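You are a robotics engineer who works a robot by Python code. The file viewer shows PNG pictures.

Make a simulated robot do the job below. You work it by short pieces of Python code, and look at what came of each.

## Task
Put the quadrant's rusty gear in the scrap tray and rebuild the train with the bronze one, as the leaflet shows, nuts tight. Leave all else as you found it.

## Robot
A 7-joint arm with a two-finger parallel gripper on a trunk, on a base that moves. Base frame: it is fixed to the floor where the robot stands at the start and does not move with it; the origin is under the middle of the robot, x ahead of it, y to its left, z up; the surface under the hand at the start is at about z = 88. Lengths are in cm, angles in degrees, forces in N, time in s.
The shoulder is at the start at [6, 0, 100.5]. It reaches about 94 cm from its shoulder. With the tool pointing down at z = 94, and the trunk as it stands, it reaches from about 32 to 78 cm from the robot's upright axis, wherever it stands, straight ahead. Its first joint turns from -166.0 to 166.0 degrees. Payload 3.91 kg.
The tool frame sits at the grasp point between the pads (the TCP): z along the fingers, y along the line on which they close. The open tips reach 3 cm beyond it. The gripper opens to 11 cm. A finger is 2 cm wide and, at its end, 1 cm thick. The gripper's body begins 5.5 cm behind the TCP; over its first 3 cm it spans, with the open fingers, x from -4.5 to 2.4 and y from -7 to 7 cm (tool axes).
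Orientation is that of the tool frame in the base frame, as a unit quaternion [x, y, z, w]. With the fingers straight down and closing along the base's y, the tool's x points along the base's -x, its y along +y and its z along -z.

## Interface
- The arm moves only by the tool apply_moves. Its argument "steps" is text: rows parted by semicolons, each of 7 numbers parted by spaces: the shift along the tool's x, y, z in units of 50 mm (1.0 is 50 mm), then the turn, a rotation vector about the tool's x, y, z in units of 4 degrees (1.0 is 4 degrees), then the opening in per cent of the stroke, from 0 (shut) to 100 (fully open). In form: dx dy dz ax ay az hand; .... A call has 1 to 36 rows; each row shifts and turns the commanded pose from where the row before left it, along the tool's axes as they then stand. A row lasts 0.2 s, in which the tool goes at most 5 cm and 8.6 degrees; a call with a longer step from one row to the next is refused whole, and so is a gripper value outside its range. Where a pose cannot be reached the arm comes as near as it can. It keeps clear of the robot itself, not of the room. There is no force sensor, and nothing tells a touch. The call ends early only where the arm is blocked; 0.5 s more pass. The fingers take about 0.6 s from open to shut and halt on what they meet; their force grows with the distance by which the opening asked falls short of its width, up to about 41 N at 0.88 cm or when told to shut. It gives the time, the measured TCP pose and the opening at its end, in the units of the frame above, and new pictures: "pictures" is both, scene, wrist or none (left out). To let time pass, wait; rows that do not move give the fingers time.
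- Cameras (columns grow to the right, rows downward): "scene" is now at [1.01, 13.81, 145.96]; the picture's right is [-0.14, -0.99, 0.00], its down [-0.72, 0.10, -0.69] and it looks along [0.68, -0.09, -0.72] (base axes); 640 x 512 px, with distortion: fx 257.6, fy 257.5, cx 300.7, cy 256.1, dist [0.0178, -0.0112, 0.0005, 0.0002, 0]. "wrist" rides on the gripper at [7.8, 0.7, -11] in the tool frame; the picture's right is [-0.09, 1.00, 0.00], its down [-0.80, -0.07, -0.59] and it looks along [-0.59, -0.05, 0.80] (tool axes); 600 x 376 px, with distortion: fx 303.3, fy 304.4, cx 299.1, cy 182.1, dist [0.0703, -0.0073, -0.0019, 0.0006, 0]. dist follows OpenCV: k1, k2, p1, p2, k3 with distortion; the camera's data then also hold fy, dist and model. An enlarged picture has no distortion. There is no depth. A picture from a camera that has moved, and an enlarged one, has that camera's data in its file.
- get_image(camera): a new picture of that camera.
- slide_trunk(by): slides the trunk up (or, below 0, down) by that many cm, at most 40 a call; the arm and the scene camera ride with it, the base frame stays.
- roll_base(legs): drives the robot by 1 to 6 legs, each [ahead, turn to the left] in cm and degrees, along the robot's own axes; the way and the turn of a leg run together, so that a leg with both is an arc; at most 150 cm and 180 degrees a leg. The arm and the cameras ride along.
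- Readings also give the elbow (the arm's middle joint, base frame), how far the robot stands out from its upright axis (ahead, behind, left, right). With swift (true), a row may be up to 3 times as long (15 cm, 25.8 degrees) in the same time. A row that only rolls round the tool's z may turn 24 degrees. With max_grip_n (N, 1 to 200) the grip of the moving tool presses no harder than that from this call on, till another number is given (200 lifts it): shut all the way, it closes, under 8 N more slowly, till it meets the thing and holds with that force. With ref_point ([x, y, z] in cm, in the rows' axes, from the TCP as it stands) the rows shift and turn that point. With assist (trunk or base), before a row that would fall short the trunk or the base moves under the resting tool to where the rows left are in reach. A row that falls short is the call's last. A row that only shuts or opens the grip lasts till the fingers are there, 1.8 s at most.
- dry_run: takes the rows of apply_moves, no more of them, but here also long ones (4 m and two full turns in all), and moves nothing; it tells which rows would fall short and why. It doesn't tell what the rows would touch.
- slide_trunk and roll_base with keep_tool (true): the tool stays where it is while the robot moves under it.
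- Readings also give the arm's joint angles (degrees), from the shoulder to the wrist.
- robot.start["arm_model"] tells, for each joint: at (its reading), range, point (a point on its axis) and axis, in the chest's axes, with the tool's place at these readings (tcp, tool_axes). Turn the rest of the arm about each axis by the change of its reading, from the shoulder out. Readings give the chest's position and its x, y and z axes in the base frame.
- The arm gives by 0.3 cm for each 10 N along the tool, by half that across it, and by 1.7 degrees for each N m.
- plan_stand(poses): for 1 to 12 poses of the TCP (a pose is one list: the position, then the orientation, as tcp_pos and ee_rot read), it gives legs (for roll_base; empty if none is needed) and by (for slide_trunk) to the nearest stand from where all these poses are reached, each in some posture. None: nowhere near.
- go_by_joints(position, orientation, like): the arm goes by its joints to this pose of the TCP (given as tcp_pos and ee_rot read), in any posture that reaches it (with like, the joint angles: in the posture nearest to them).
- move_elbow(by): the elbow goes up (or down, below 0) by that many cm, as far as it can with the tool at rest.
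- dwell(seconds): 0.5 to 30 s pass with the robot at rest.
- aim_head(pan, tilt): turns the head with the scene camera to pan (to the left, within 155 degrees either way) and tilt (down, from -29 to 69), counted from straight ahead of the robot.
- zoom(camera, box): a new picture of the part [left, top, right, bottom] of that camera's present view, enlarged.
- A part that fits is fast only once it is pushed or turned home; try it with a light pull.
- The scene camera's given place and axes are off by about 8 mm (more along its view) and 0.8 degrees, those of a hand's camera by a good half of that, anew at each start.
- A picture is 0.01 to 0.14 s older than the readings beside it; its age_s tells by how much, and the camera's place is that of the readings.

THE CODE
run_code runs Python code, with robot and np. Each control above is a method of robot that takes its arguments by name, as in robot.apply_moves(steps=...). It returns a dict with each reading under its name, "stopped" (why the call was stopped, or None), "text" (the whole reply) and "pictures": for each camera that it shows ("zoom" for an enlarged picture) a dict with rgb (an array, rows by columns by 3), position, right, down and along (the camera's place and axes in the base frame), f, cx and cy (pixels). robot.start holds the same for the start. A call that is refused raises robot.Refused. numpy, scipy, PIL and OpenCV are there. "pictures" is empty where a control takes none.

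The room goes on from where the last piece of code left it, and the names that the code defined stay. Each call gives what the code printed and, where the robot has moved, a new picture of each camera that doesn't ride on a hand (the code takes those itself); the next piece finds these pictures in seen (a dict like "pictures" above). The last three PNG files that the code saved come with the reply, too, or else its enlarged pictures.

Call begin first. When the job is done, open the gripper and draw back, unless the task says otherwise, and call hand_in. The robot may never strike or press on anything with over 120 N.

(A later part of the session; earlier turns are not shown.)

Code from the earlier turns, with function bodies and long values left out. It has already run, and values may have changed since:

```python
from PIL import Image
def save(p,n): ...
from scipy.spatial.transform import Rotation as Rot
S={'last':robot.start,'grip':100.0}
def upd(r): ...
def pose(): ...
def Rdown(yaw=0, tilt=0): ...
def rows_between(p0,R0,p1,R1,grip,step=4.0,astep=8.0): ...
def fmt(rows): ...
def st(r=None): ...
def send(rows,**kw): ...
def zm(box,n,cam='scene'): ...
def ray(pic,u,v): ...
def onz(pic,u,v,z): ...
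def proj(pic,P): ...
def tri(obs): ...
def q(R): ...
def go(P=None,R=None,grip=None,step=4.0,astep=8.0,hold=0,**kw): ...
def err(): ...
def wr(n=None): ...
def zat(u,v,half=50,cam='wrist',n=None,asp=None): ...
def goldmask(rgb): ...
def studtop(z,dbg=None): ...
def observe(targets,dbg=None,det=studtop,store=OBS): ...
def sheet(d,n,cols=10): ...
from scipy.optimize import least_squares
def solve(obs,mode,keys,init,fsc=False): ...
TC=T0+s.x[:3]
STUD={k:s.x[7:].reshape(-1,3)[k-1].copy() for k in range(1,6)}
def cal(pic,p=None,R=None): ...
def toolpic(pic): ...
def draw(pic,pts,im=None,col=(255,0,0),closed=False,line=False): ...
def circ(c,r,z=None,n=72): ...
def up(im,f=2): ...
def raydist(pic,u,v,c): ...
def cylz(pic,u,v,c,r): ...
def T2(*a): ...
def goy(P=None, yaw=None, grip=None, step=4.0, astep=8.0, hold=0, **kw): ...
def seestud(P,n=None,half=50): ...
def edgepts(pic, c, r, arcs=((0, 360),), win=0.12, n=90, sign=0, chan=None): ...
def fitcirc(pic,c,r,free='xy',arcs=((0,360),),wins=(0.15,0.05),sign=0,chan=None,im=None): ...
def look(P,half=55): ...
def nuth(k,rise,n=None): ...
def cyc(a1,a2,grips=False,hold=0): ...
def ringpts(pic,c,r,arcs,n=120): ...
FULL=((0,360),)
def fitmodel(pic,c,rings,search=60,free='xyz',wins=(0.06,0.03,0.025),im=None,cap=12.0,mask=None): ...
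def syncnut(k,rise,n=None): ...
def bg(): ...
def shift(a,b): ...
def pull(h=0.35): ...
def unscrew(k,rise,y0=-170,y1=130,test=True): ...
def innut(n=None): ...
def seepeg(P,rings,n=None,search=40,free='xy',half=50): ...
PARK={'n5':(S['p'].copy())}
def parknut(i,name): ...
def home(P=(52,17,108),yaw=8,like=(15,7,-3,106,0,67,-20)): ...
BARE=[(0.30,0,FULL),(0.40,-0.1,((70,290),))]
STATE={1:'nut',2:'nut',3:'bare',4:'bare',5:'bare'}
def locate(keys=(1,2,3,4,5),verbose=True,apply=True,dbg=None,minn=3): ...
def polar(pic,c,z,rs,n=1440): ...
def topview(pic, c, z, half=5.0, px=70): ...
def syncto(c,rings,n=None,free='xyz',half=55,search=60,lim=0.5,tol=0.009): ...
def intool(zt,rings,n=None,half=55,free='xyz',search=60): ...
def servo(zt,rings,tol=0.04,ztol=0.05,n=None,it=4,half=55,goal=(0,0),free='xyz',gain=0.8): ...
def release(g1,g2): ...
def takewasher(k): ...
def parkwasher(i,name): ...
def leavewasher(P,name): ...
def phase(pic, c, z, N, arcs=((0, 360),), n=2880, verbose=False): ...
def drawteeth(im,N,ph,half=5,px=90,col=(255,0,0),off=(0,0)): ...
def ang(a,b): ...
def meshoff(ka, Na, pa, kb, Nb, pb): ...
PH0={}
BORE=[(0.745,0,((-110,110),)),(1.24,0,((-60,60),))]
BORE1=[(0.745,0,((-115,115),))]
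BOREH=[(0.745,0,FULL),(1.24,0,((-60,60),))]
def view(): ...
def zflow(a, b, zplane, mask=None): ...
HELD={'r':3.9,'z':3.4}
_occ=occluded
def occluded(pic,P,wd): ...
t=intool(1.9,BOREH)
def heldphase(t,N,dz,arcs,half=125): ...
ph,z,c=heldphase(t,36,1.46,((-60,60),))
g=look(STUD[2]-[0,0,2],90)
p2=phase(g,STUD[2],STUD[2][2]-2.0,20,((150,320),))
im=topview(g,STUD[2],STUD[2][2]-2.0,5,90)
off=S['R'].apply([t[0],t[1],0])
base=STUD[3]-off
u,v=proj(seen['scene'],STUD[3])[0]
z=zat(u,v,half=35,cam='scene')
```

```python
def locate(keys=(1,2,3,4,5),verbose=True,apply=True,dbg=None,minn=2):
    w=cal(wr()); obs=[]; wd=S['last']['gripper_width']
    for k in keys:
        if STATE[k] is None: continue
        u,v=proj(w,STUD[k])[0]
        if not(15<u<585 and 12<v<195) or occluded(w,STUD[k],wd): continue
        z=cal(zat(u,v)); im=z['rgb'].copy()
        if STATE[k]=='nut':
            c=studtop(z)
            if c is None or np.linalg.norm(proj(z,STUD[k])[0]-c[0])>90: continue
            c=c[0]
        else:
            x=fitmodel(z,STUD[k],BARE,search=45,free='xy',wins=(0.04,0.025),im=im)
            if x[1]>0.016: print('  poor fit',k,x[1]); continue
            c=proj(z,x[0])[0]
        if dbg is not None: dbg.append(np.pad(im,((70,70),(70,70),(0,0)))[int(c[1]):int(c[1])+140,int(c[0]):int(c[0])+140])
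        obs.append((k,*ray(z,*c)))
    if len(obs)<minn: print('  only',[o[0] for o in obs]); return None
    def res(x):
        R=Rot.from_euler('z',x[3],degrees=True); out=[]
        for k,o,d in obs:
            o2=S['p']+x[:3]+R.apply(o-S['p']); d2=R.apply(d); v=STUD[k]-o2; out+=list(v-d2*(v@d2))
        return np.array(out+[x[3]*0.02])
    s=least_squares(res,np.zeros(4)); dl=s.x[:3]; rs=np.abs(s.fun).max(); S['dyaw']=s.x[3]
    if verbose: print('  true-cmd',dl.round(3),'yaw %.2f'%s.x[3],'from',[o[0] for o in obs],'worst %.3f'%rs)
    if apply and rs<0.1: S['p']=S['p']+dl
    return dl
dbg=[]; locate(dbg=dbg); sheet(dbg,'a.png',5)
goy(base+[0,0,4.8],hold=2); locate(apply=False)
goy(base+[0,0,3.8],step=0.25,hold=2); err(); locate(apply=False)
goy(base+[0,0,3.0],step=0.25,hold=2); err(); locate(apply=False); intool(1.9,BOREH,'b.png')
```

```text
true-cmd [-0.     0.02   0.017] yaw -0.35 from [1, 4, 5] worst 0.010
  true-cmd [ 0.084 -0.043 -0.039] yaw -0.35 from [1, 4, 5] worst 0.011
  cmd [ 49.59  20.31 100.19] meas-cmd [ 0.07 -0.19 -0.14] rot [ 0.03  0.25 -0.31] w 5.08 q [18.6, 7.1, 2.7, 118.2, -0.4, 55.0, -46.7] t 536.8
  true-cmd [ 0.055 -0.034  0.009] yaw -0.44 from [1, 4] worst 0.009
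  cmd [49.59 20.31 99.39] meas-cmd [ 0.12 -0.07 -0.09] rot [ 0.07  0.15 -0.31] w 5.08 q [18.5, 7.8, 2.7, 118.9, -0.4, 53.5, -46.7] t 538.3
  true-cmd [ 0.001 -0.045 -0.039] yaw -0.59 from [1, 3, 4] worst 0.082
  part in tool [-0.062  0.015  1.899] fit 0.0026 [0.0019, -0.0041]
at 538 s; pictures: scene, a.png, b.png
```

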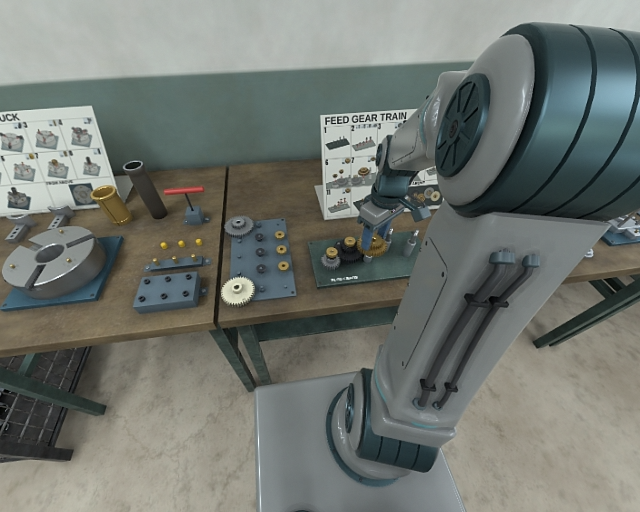

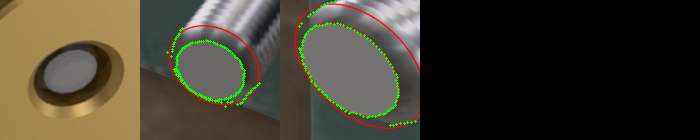

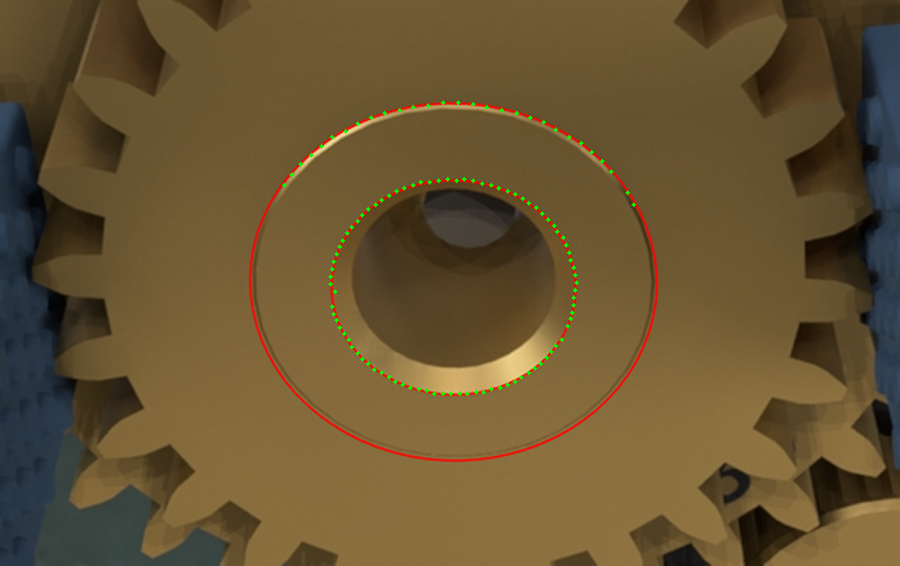

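```python
def nudge(v):
    p=S['p'].copy(); goy(p+S['R'].apply(v),hold=2); S['p']=p
def stud_in_tool(k,n=None):
    z=look(STUD[k]); im=z['rgb'].copy(); x=fitmodel(z,STUD[k],BARE,search=35,free='xy',wins=(0.04,0.025),im=im)
    if n: up(im,1.5).save(n)
    tt=S['R'].inv().apply(x[0]-S['p']); print('  stud in tool',tt.round(3),'fit %.4f'%x[1]); return tt
goy(S['p']+S['R'].apply([0,0.06,0]),yaw=39.75,hold=2); base=S['p']-[0,0,3.0]; locate(keys=(1,4),apply=False)
goy(base+[0,0,2.3],step=0.15,hold=2); err(); locate(keys=(1,4),apply=False); stud_in_tool(3)
goy(base+[0,0,1.45],step=0.2,hold=2); err(); locate(keys=(1,4),apply=False); stud_in_tool(3,'a.png'); intool(1.9,BORE1,free='xy',search=30)
u,v=proj(seen['scene'],STUD[3])[0]; z=zat(u-8,v+8,half=25,cam='scene'); save(z,'c.png'); wr('b.png');
```

```text
true-cmd [ 0.026  0.025 -0.043] yaw -0.31 from [1, 4] worst 0.006
  cmd [49.55 20.36 98.69] meas-cmd [ 0.11 -0.07 -0.08] rot [ 0.03  0.25 -0.13] w 5.08 q [18.5, 8.3, 2.8, 119.6, -0.5, 52.4, -47.0] t 540.5
  true-cmd [ 0.044 -0.017 -0.044] yaw -0.34 from [1, 4] worst 0.007
  stud in tool [-0.076  0.02   2.3  ] fit 0.0048
  cmd [49.55 20.36 97.84] meas-cmd [ 0.04 -0.1  -0.09] rot [ 0.03  0.25 -0.13] w 5.08 q [18.5, 9.0, 2.7, 120.2, -0.6, 51.1, -47.0] t 542.0
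  only [4]
  stud in tool [-0.064  0.031  1.45 ] fit 0.0050
  part in tool [-0.06   0.016  1.9  ] fit 0.0015 [0.0008]
at 542 s; pictures: scene, a.png, c.png, b.png
```

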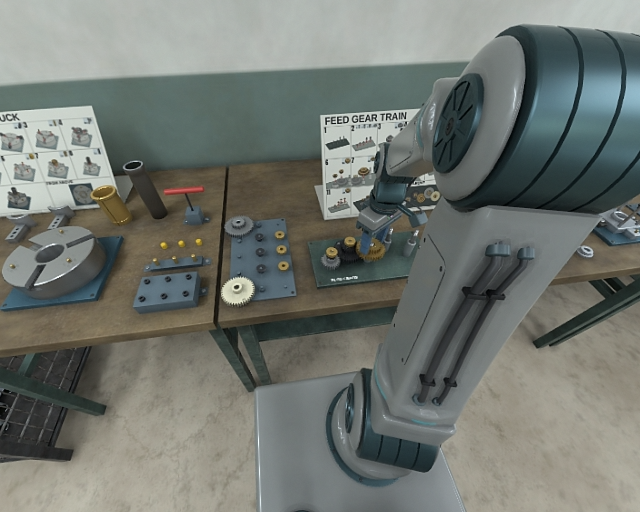

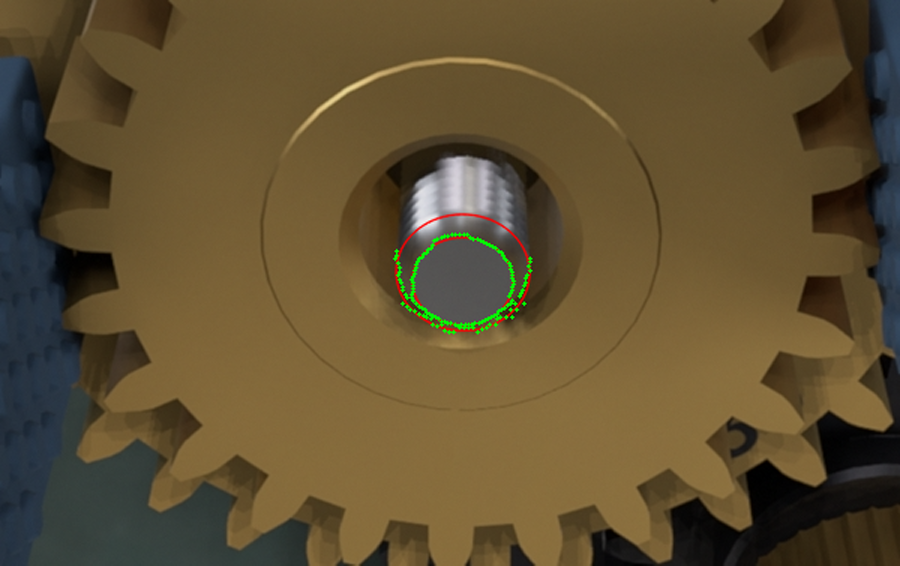

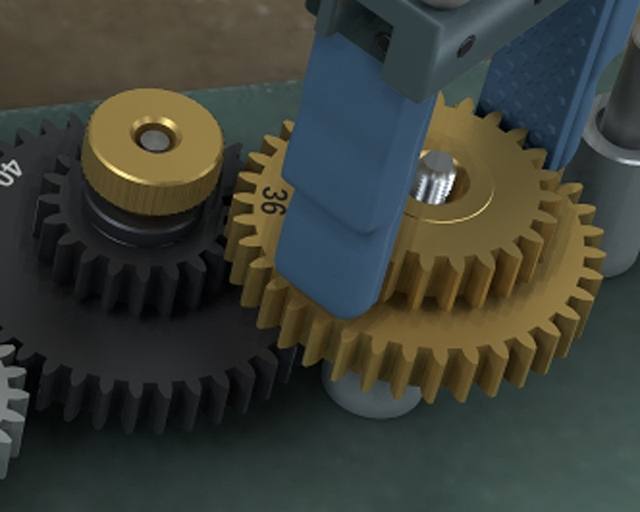

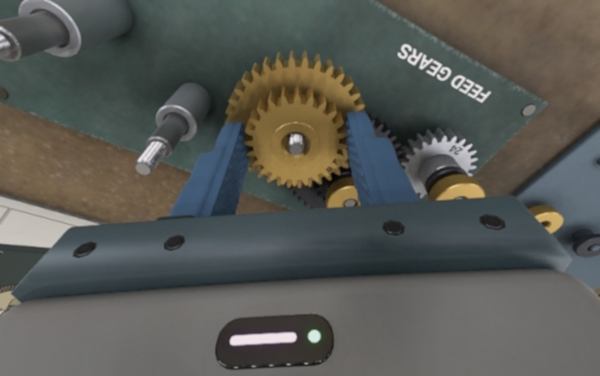

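```python
def depth(k,t,n=None):
    # how far the stud's tip stands above the held part's top face
    z=look(STUD[k]); im=z['rgb'].copy(); x=fitmodel(z,STUD[k],BARE,search=45,free='xy',wins=(0.04,0.025),im=im)
    if n: up(im,1.5).save(n)
    d=S['R'].inv().apply(x[0]-S['p'])-TC; s_=(t[0]-TC[0])/d[0]; zt=TC[2]+s_*d[2]
    return t[2]-zt,zt-(S['p'][2]-STUD[k][2]),x[1]
t=np.array([-0.062,0.015,1.9])
for h in (1.15,0.9,0.6,0.3,0.05):
    goy(base+[0,0,h],step=0.15,hold=2); d=depth(3,t,'a.png'); print(h,np.round(d,3),S['last']['tcp_pos'])
    if d[1]>0.2: print('held up'); break
intool(1.9,BORE1,free='xy',search=30)
u,v=proj(seen['scene'],STUD[3])[0]; z=zat(u-8,v+8,half=25,cam='scene'); save(z,'c.png')
```

```text
1.15 [ 0.781 -0.031  0.006] [49.61, 20.16, 97.5]
0.9 [0.969 0.031 0.006] [49.63, 20.29, 97.24]
0.6 [1.281 0.019 0.005] [49.75, 20.31, 97.03]
0.3 [1.598 0.002 0.005] [49.68, 20.17, 96.67]
0.05 [ 1.868 -0.018  0.006] [49.69, 20.16, 96.45]
  part in tool [-0.061  0.016  1.9  ] fit 0.0009 [0.0001]
at 547 s; pictures: scene, a.png, c.png
```

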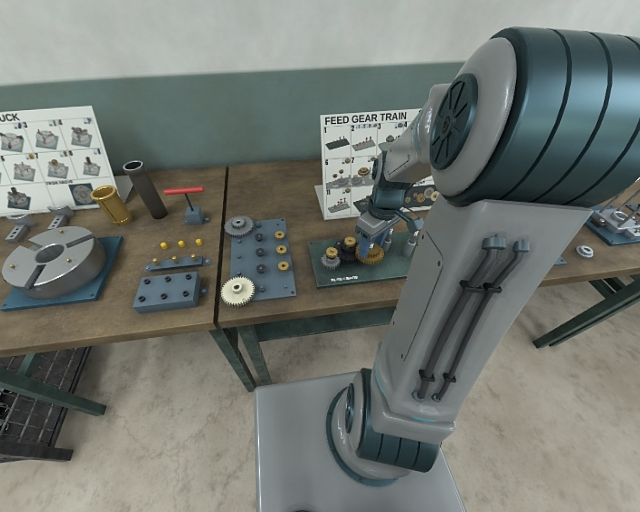

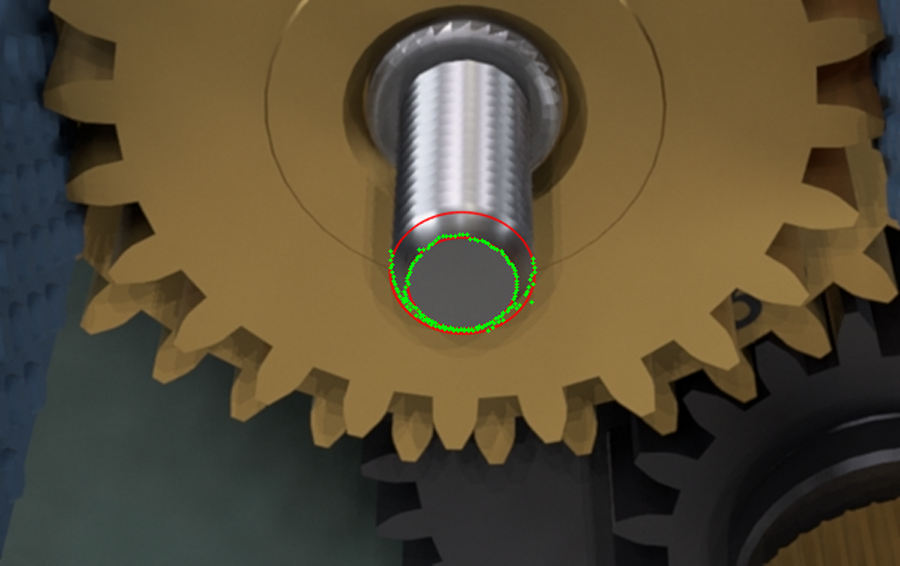

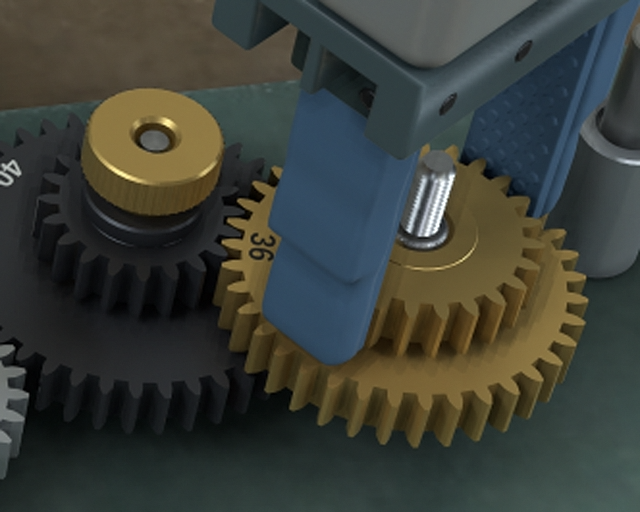

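```python
for h in (-0.15,-0.35):
    goy(base+[0,0,h],step=0.15,hold=2); print(h,np.round(depth(3,t),3),S['last']['tcp_pos'])
goy(base+[0,0,-0.1],hold=1); release(49,56); HELD['r']=0
goy(S['p']+[0,0,8],step=1.0); goy([51.5,19,108],yaw=8,grip=100,hold=2); locate()
G={k:look(STUD[k]-[0,0,3],h) for k,h in ((2,90),(3,110))}
PH={}
for nme,k,N,dz,arcs in (('2p',2,20,2.0,((150,320),)),('3w',3,36,3.4,((200,400),)),('3p',3,24,2.0,((0,360),))):
    ph,m=phase(G[k],STUD[k],STUD[k][2]-dz,N,arcs); PH[nme]=ph+S['dyaw']; print(nme,round(PH[nme],2),round(m,3),round(PH0[nme],2))
print(meshoff(2,20,PH['2p'],3,36,PH['3w']))
c=STUD[3]-[0,0,1.94]; z=look(c); print(fitmodel(z,c,BORE,free='xyz',search=30)[0]-c)
im=topview(G[3],STUD[3],STUD[3][2]-3.4,5,90); drawteeth(im,36,PH['3w']); Image.fromarray(im).save('a.png')
```

```text
-0.15 [1.878 0.172 0.009] [49.69, 20.16, 96.45]
-0.35 [1.885 0.365 0.017] [49.68, 20.16, 96.44]
  true-cmd [ 0.054 -0.017  0.038] yaw -0.15 from [1, 2, 3, 4, 5] worst 0.022
2p 11.78 0.126 11.99
3w 6.93 0.157 6.81
3p 1.84 0.288 1.8
0.01035378268089282
[ 0.02364465  0.02482015 -0.0765663 ]
at 554 s; pictures: scene, a.png
```

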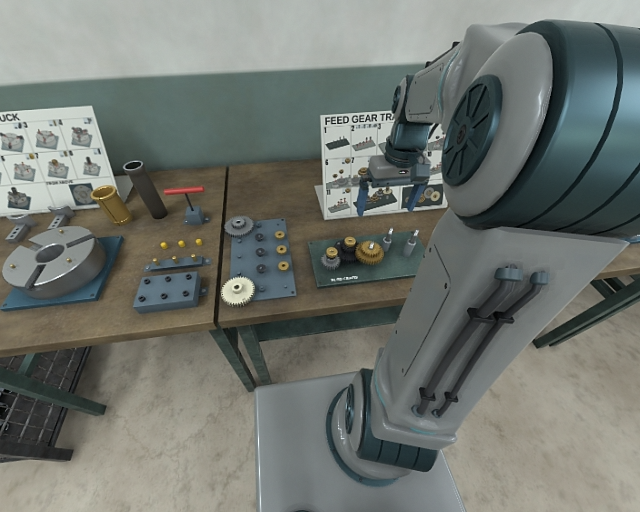

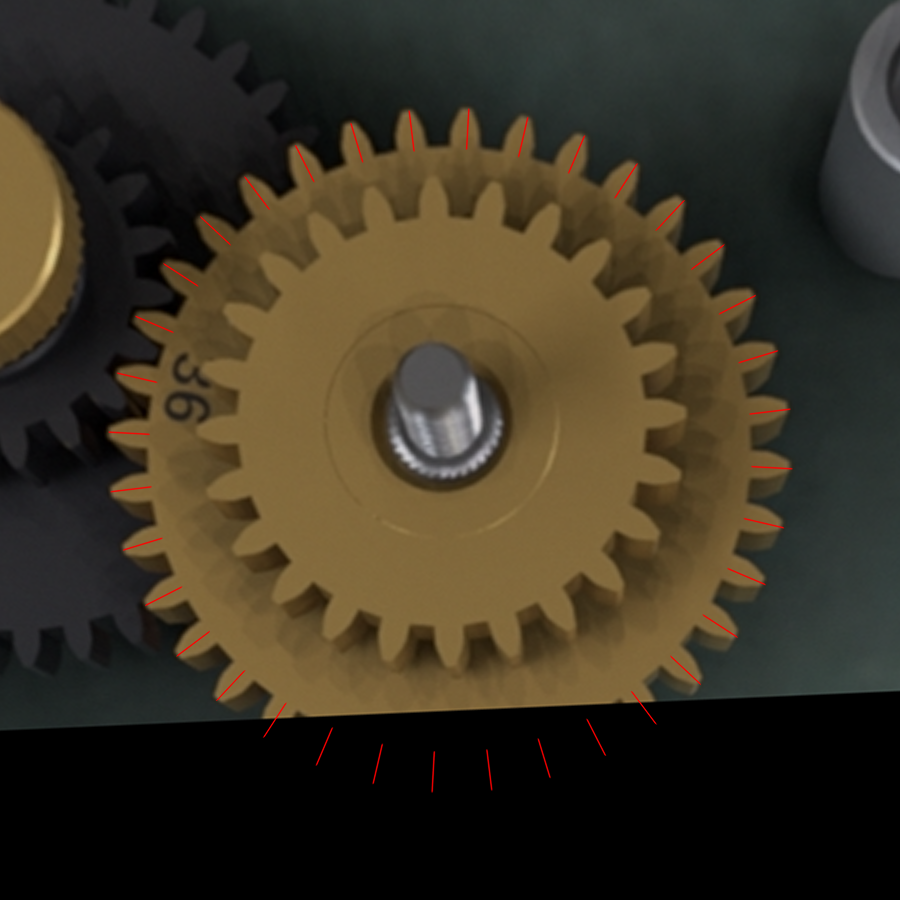

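```python
c=PARK['g4'].copy()
goy([55,40,108],yaw=30,grip=50); goy(c+[0,0,14],yaw=68.8); goy(c+[0,0,6.5],step=2,hold=2); err()
t=intool(6.5,BOREH); t=intool(6.5,BOREH,free='xy'); c=S['p']+S['R'].apply(t)
z=look(c,110); p4=phase(z,c,c[2]-0.06,20); print(p4,'want gap at',(68.8+90)%18,'gap at',(p4[0]+9)%18)
goy(c+[0,0,3.5],step=1,hold=1); goy(c+[0,0,1.9],step=0.5,hold=2); intool(1.9,BOREH); servo(1.85,BOREH,it=3,tol=0.06,ztol=0.08,n='a.png'); err()
```

```text
cmd [63.35 57.87 97.89] meas-cmd [ 0.06 -0.18 -0.15] rot [ 0.13 -0.19 -0.4 ] w 5.52 q [-10.8, 41.8, 22.3, 70.6, -15.6, 70.3, -27.6] t 558.2
  part in tool [-0.084  0.067  6.454] fit 0.0025 [0.0017, -0.0043]
  part in tool [-0.102  0.065  6.5  ] fit 0.0034 [0.0035, -0.0018]
(np.float64(5.718400707232769), np.float64(0.24952391540495397)) want gap at 14.800000000000011 gap at 14.71840070723277
  part in tool [ 0.065 -0.069  1.885] fit 0.0025 [0.0018, -0.0039]
  part in tool [ 0.068 -0.069  1.88 ] fit 0.0023 [0.0016, -0.0036]
  part in tool [-0.017 -0.032  1.876] fit 0.0023 [0.0016, -0.0025]
  cmd [63.33 57.99 93.29] meas-cmd [-0.05 -0.28 -0.04] rot [ 0.13 -0.19 -0.24] w 5.52 q [-11.0, 44.2, 21.5, 74.1, -16.4, 64.5, -26.7] t 561.8
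at 562 s; pictures: scene, a.png
```

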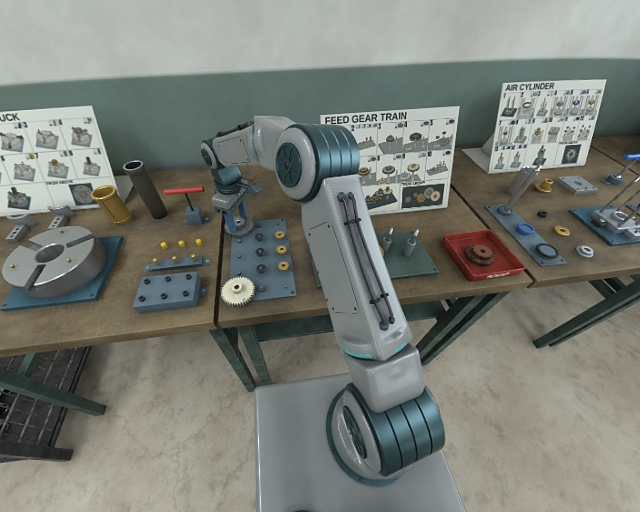

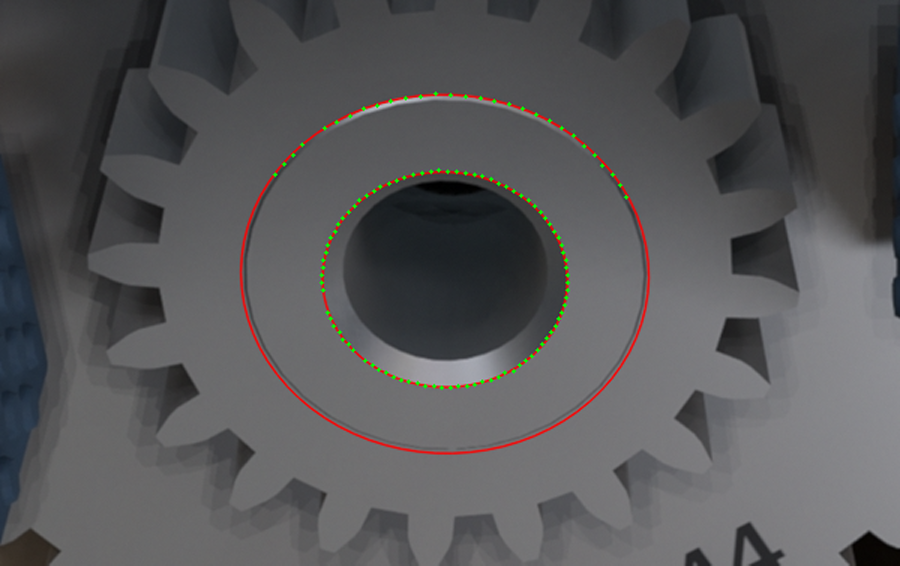

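```python
goy(grip=0,hold=2); intool(1.87,BOREH)
goy(S['p']+[0,0,1.5],step=0.3,hold=1); intool(1.87,BOREH); HELD['r']=4.7
goy([S['p'][0]-2,S['p'][1]-2,108],step=2.5); goy([55,38,109],yaw=30,step=3); goy([STUD[4][0],STUD[4][1],109],yaw=14.8,step=3,hold=2); err()
locate(); t=intool(1.87,BOREH); wr('a.png')
ph,z,c=heldphase(t,44,1.46,((-60,60),),half=140); print('wheel',ph,PH0['4w']); print('pinion',heldphase(t,20,0.06,((0,360),))[0],PH0['4p'])
print('mesh',meshoff(3,24,PH['3p'],4,44,ph[0]+S['dyaw']))
im=topview(z,c,c[2]-1.46,5,90); drawteeth(im,44,ph[0]); Image.fromarray(im).save('b.png')
```

```text
part in tool [-0.004  0.018  1.869] fit 0.0023 [0.0015, -0.0043]
  part in tool [-0.002  0.018  1.865] fit 0.0021 [0.0015, -0.0038]
  cmd [ 53.6   14.84 109.  ] meas-cmd [ 0.04 -0.13 -0.32] rot [0.   0.   0.02] w 4.27 q [22.7, 9.3, 0.1, 100.2, 0.1, 70.5, -29.3] t 570.1
  true-cmd [-0.013 -0.153 -0.171] yaw -0.12 from [1, 2, 3, 5] worst 0.013
  part in tool [-0.007  0.018  1.873] fit 0.0030 [0.0022, -0.0042]
wheel (np.float64(1.0835893964814216), np.float64(0.29669026704050255)) 0.9218134700764797
pinion (np.float64(5.807813179047809), np.float64(0.21724692035360152)) 5.713595972747496
mesh -0.004310839131218103
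at 570 s; pictures: scene, a.png, b.png
```

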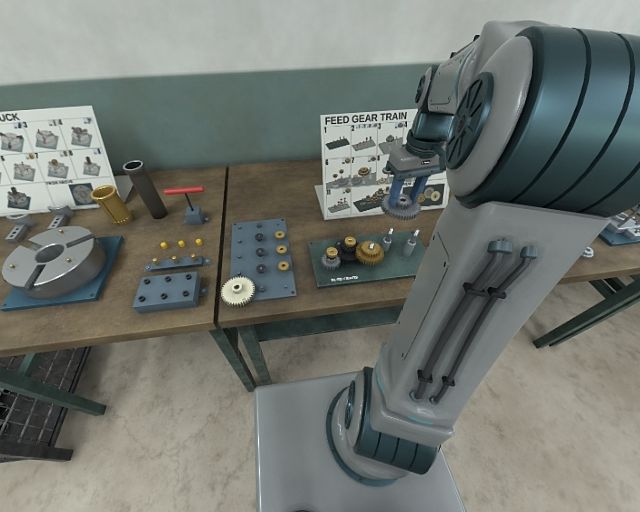

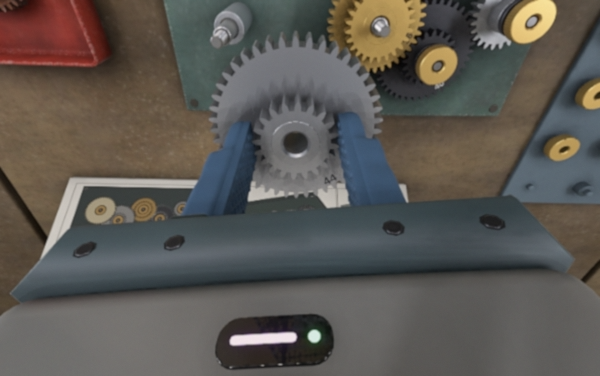

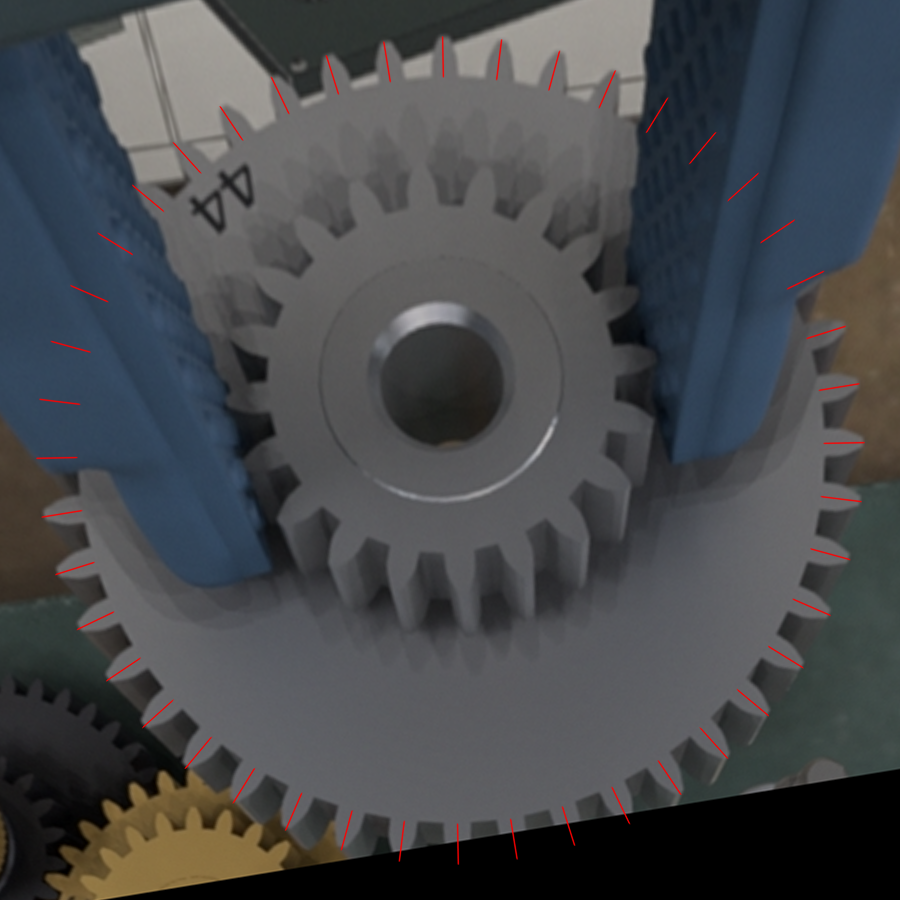

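```python
k=4; oth=(1,2,3,5)
off=S['R'].apply([t[0],t[1],0]); base=STUD[k]-off
goy(base+[0,0,5.3],step=1.0,hold=2); locate(keys=oth)
goy(base+[0,0,4.85],hold=2); d=locate(keys=oth)
goy(base+[0,0,3.8],step=0.25,hold=2); locate(keys=oth,apply=False)
goy(base+[0,0,2.9],step=0.25,hold=2); d=locate(keys=oth,apply=False); err(); intool(1.87,BOREH,'b.png'); stud_in_tool(k,'a.png')
```

```text
true-cmd [0.06  0.01  0.063] yaw -0.12 from [2, 3, 5] worst 0.002
  true-cmd [-0.015  0.008 -0.037] yaw -0.12 from [2, 3, 5] worst 0.002
  true-cmd [ 0.001 -0.008  0.039] yaw -0.10 from [2, 3, 5] worst 0.002
  true-cmd [0.002 0.065 0.049] yaw -0.12 from [2, 3, 5] worst 0.004
  cmd [ 53.6   14.82 100.71] meas-cmd [ 0.05 -0.1   0.02] rot [0.   0.   0.02] w 4.27 q [22.3, 13.2, 0.0, 108.9, 0.1, 57.9, -29.0] t 575.5
  part in tool [-0.006  0.018  1.871] fit 0.0026 [0.0023, -0.0036]
  stud in tool [-0.136  0.014  2.9  ] fit 0.0162
at 576 s; pictures: scene, b.png, a.png
```

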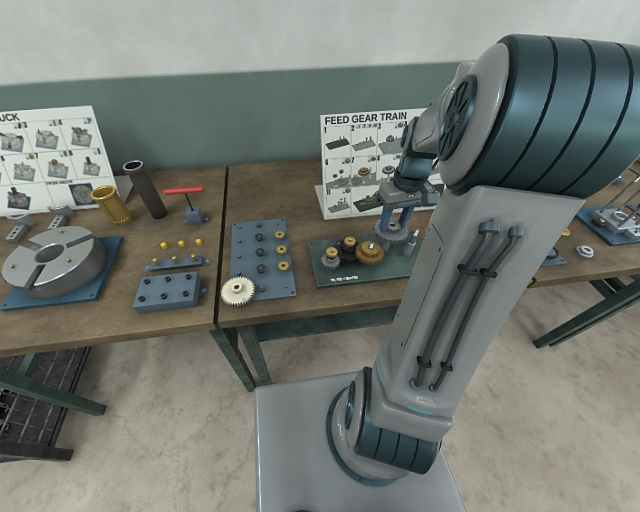

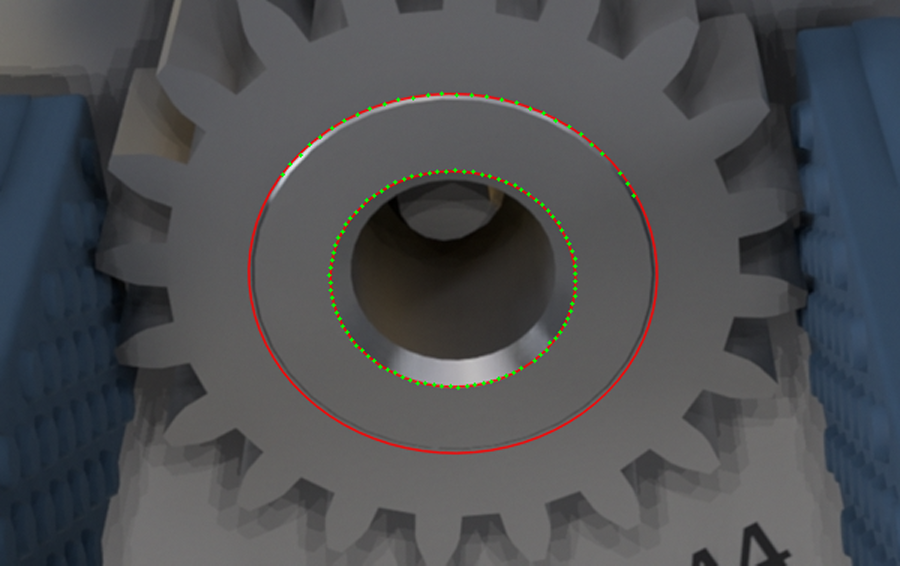

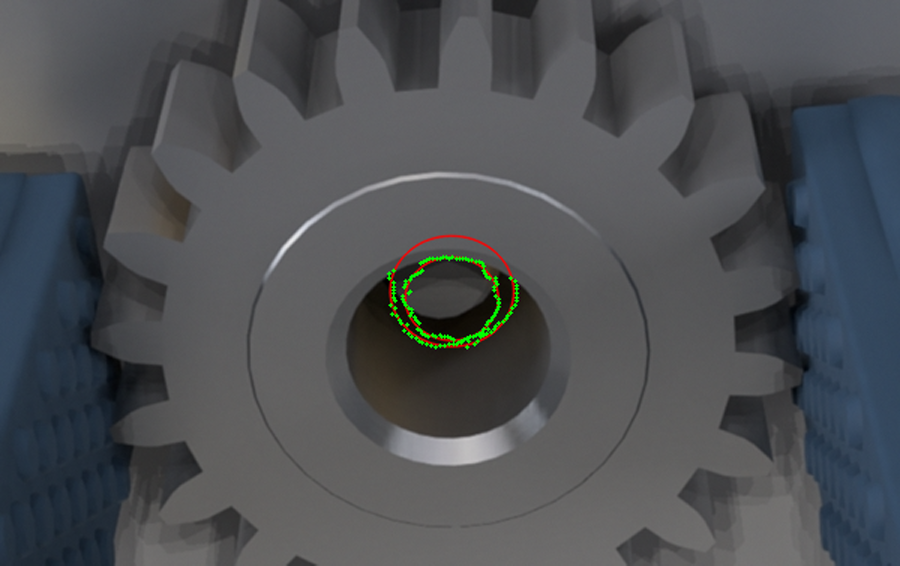

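```python
def seat(k,t,base,oth,hs=(2.3,1.45,1.1,0.8,0.4,0.0)):
    for h in hs:
        goy(base+[0,0,h],step=0.15,hold=2); d=depth(k,t,'a.png'); print(h,np.round(d,3),S['last']['tcp_pos'],end=''); l=locate(keys=oth,apply=False)
        if (d[1]>0.22 and d[2]<0.012) or (l is not None and l[2]>0.22): print('held up'); return False
    return True
ok=seat(4,t,base,oth)
intool(1.87,BORE1,free='xy',search=30)
u,v=proj(seen['scene'],STUD[4])[0]; z=zat(u-5,v+12,half=30,cam='scene'); save(z,'c.png')
```

```text
2.3 [-0.464  0.038  0.005] [53.69, 14.75, 100.17]  true-cmd [-0.029  0.018  0.086] yaw -0.13 from [2, 3, 5] worst 0.003
1.45 [0.398 0.025 0.007] [53.66, 14.7, 99.29]  true-cmd [-0.    -0.003  0.031] yaw -0.12 from [2, 3, 5] worst 0.002
1.1 [0.756 0.017 0.006] [53.68, 14.64, 98.99]  true-cmd [-0.01  -0.012  0.048] yaw -0.12 from [2, 3, 5] worst 0.002
0.8 [1.027 0.046 0.006] [53.68, 14.68, 98.71]  true-cmd [-0.012 -0.007  0.077] yaw -0.11 from [2, 3, 5] worst 0.002
0.4 [1.389 0.084 0.006] [53.69, 14.72, 98.28]  true-cmd [0.016 0.007 0.062] yaw -0.12 from [2, 3, 5] worst 0.002
0.0 [1.727 0.146 0.01 ] [53.6, 14.74, 97.92]  true-cmd [0.004 0.017 0.145] yaw -0.11 from [2, 3, 5] worst 0.003
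  part in tool [-0.003  0.018  1.87 ] fit 0.0010 [0.0007]
at 583 s; pictures: scene, a.png, c.png
```

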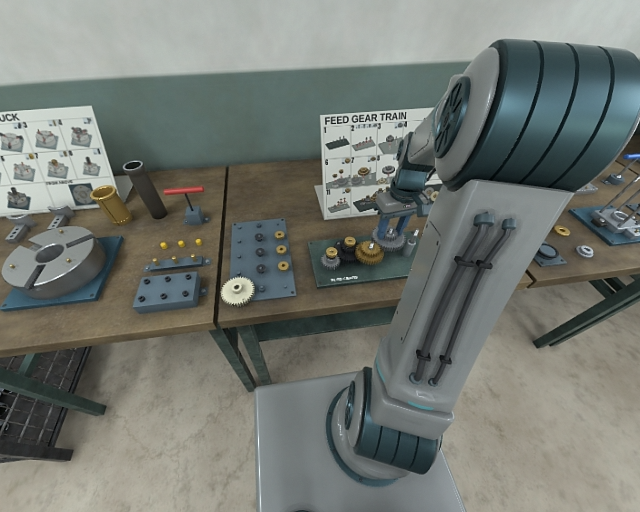

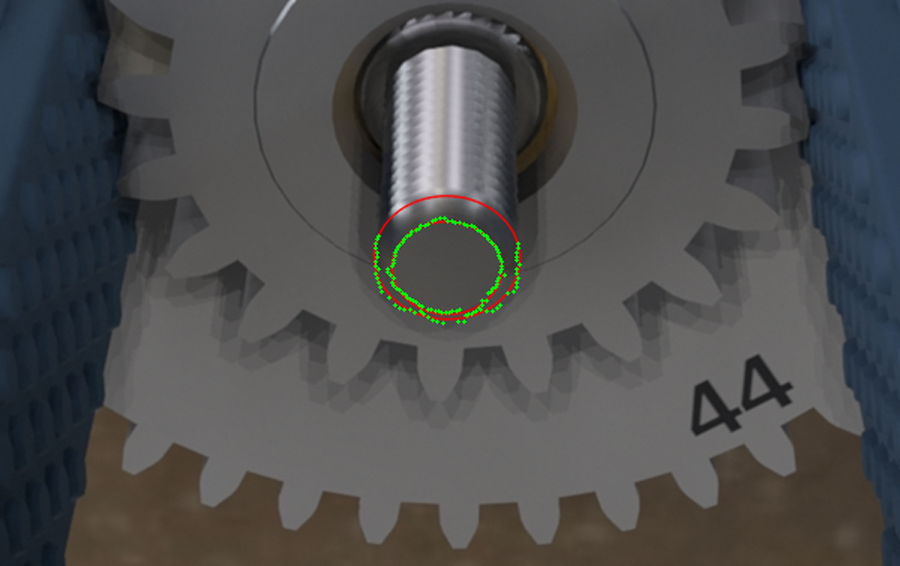

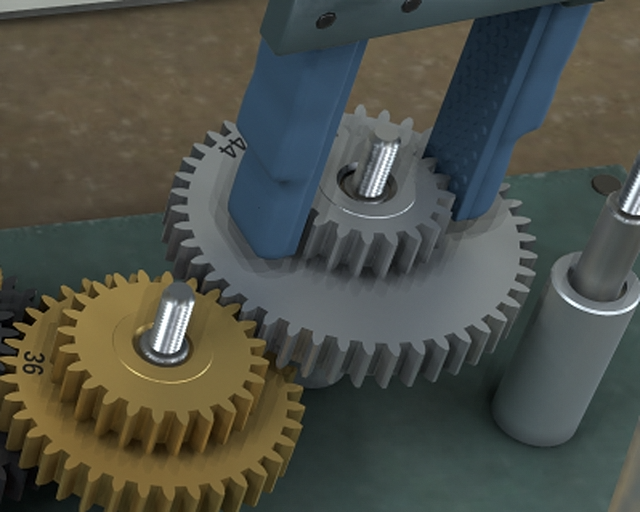

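```python
for h in (-0.25,-0.45):
    goy(base+[0,0,h],step=0.15,hold=2); print(h,np.round(depth(4,t),3),S['last']['tcp_pos'],end=''); locate(keys=oth,apply=False)
goy(base+[0,0,-0.2],hold=1); release(42,50); HELD['r']=0
intool(1.8,BORE1,free='xy',search=30,n='b.png')
goy(S['p']+[0,0,8],step=1.0); goy([52,17,108],yaw=8,grip=100,hold=2); locate()
G={k:look(STUD[k]-[0,0,3],h) for k,h in ((4,110),(3,110))}
for nme,k,N,dz,arcs in (('3p',3,24,2.0,((30,270),)),('4w',4,44,3.4,((-180,100),)),('4p',4,20,2.0,((0,360),))):
    ph,m=phase(G[k],STUD[k],STUD[k][2]-dz,N,arcs); PH[nme]=ph+S['dyaw']; print(nme,round(PH[nme],2),round(m,3),round(PH0[nme],2))
print(meshoff(3,24,PH['3p'],4,44,PH['4w']))
im=topview(G[4],STUD[4],STUD[4][2]-3.4,5,90); drawteeth(im,44,PH['4w']); Image.fromarray(im).save('a.png')
```

```text
-0.25 [1.964 0.16  0.011] [53.55, 14.8, 97.67]  true-cmd [-0.012  0.013  0.191] yaw -0.10 from [2, 3, 5] worst 0.002
-0.45 [1.968 0.355 0.011] [53.55, 14.8, 97.67]  poor fit 5 0.016850718661563402
  true-cmd [-0.026 -0.003  0.402] yaw -0.19 from [2, 3] worst 0.004
  part in tool [0.045 0.022 1.8  ] fit 0.0017 [-0.0016]
  true-cmd [-0.024  0.111  0.051] yaw 0.06 from [1, 2, 3, 4, 5] worst 0.017
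3p 1.51 0.289 1.8
4w 0.94 0.292 0.92
4p 5.56 0.283 5.71
-0.028811005841726356
at 589 s; pictures: scene, b.png, a.png
```

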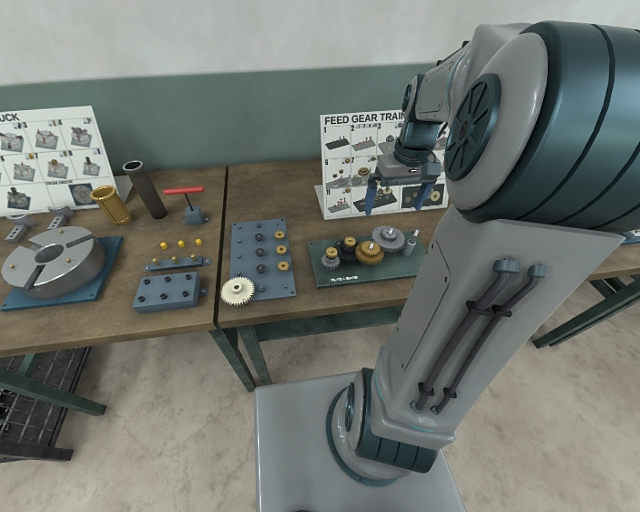

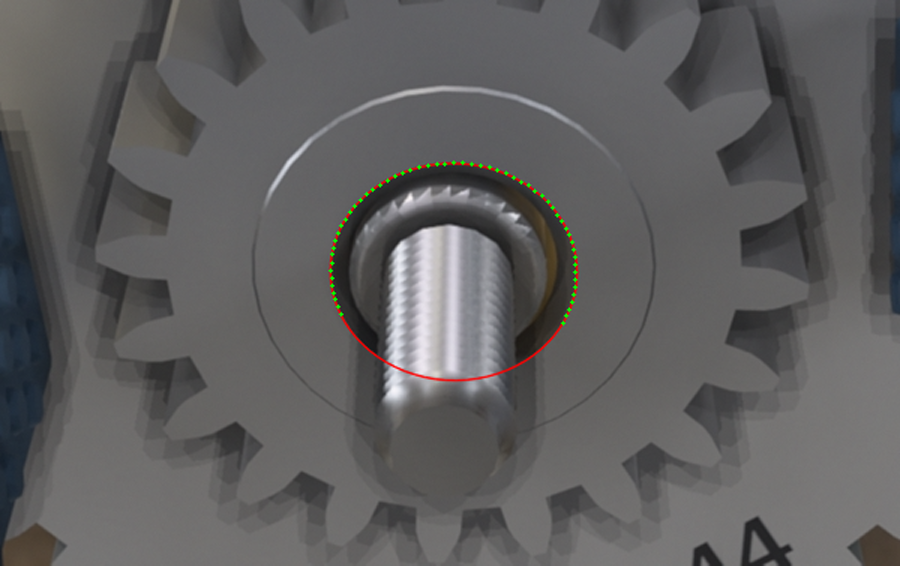

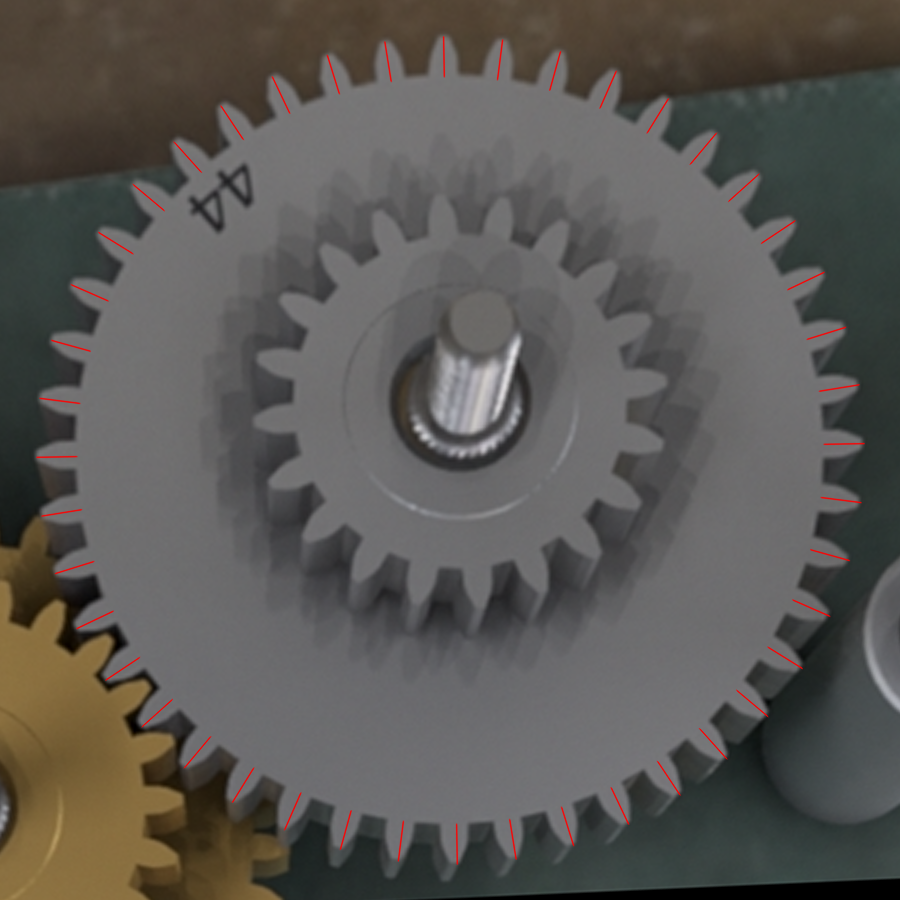

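```python
c=PARK['g5'].copy()
goy([43,48,108],grip=34); goy(c+[0,0,6.5],step=3,hold=2); err()
HUBH=[(1.215,0,((-80,80),)),(1.24,-0.04,((110,250),)),(0.745,0,FULL)]
t=intool(6.5,HUBH); t=intool(6.5,HUBH,free='xy'); c=S['p']+S['R'].apply(t)
goy(c+[0,0,3.5],step=1,hold=1); intool(3.5,HUBH); goy(c+[0,0,2.0],step=0.5,hold=2); servo(1.92,HUBH,it=4,tol=0.05,ztol=0.08,n='a.png'); err()
goy(grip=0,hold=2,max_grip_n=30); intool(1.92,HUBH)
goy(S['p']+[0,0,1.5],step=0.3,hold=1); intool(1.92,HUBH); HELD['r']=4.3
goy([S['p'][0]+2,S['p'][1]-2,109],step=3); goy([48,30,110],step=3); goy([STUD[5][0],STUD[5][1],110],step=3,hold=2); err()
locate(keys=(1,2,3,4)); t=intool(1.92,HUBH); wr('a.png')
ph,z,c=heldphase(t,40,1.46,((-60,60),),half=140); print('wheel',ph,PH0['5w'])
print('mesh',meshoff(4,20,PH['4p'],5,40,ph[0]+S['dyaw']))
im=topview(z,c,c[2]-1.46,5,90); drawteeth(im,40,ph[0]); Image.fromarray(im).save('b.png')
```

```text
cmd [39.65 54.58 97.77] meas-cmd [ 0.05 -0.08 -0.14] rot [0.   0.   0.15] w 3.71 q [-10.5, 12.5, 30.0, 117.6, -7.9, 51.8, 44.6] t 593.1
  part in tool [-0.023  0.02   6.334] fit 0.0052 [0.022, -0.0108, -0.0021]
  part in tool [-0.09   0.009  6.5  ] fit 0.0076 [0.0234, 0.0024, 0.0042]
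  part in tool [0.067 0.005 3.471] fit 0.0052 [-0.0039, -0.0085, 0.0037]
  part in tool [0.125 0.091 2.029] fit 0.0049 [-0.0035, -0.0038, 0.0047]
  part in tool [0.    0.016 1.908] fit 0.0052 [-0.0036, -0.0075, 0.0049]
  cmd [39.74 54.61 93.27] meas-cmd [ 0.01 -0.1  -0.19] rot [0.   0.   0.15] w 3.71 q [-12.4, 17.1, 28.4, 120.6, -11.4, 44.8, 47.7] t 596.0
  part in tool [0.017 0.016 1.851] fit 0.0051 [-0.0047, 0.0015, 0.004]
  part in tool [0.015 0.016 1.857] fit 0.0051 [-0.0042, -0.0008, 0.0041]
  cmd [ 51.52   9.2  110.  ] meas-cmd [-0.13 -0.06 -0.01] rot [0.   0.   0.15] w 2.4 q [25.8, 8.4, -5.0, 99.3, 0.8, 72.3, -31.1] t 604.2
  true-cmd [-0.062  0.211 -0.26 ] yaw 0.14 from [2, 3] worst 0.003
  part in tool [0.005 0.014 1.871] fit 0.0055 [-0.004, -0.0024, 0.0038]
wheel (np.float64(7.163834819466034), np.float64(0.2958260415316864)) 7.082166009583761
mesh -0.0063948105804456645
at 604 s; pictures: scene, a.png, b.png
```

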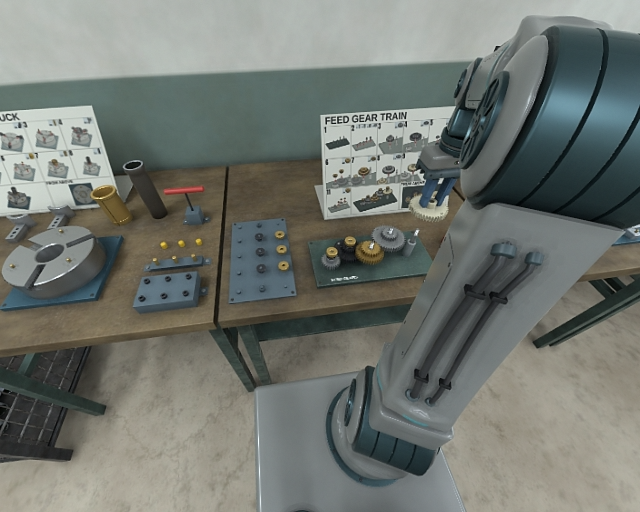

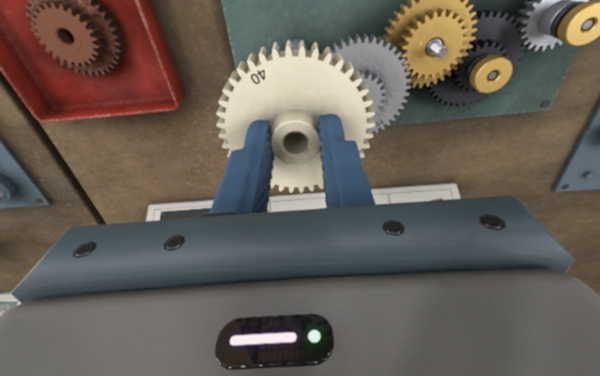

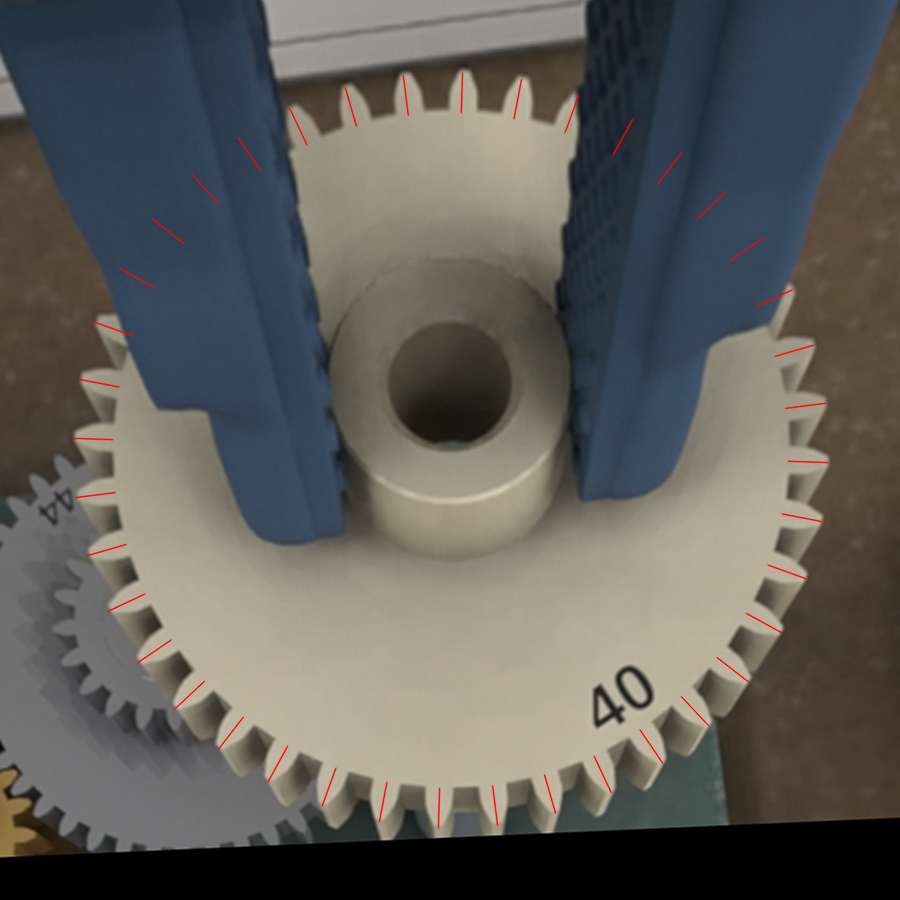

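```python
goy([53.6,15,109],hold=2); locate()
goy([53.6,14,106],hold=2); locate()
k=5; oth=(1,2,3,4)
off=S['R'].apply([t[0],t[1],0]); base=STUD[k]-off
goy(base+[0,0,6.8],step=2,hold=2); err(); locate(keys=oth,apply=False)
goy(base+[0,0,4.9],step=0.6,hold=2); err(); d=locate(keys=oth,apply=False); wr('a.png')
u,v=proj(seen['scene'],STUD[5])[0]; z=zat(u-5,v+5,half=30,cam='scene'); save(z,'c.png')
```

```text
true-cmd [-0.123 -0.093  0.126] yaw 0.11 from [2, 3, 5] worst 0.022
  true-cmd [-0.083 -0.054  0.046] yaw 0.12 from [2, 3, 5] worst 0.002
  cmd [ 51.53   9.18 106.02] meas-cmd [ 0.17 -0.16 -0.06] rot [0.   0.   0.15] w 2.4 q [25.8, 10.3, -5.0, 103.7, 1.0, 66.1, -31.3] t 607.1
  true-cmd [ 0.092 -0.065 -0.056] yaw 0.14 from [2, 3] worst 0.003
  cmd [ 51.53   9.18 104.12] meas-cmd [ 0.18 -0.18 -0.08] rot [0.   0.   0.15] w 2.4 q [25.8, 11.3, -5.1, 105.7, 1.1, 63.0, -31.4] t 608.4
  true-cmd [ 0.108 -0.075 -0.112] yaw 0.10 from [2, 3] worst 0.002
at 608 s; pictures: scene, a.png, c.png
```

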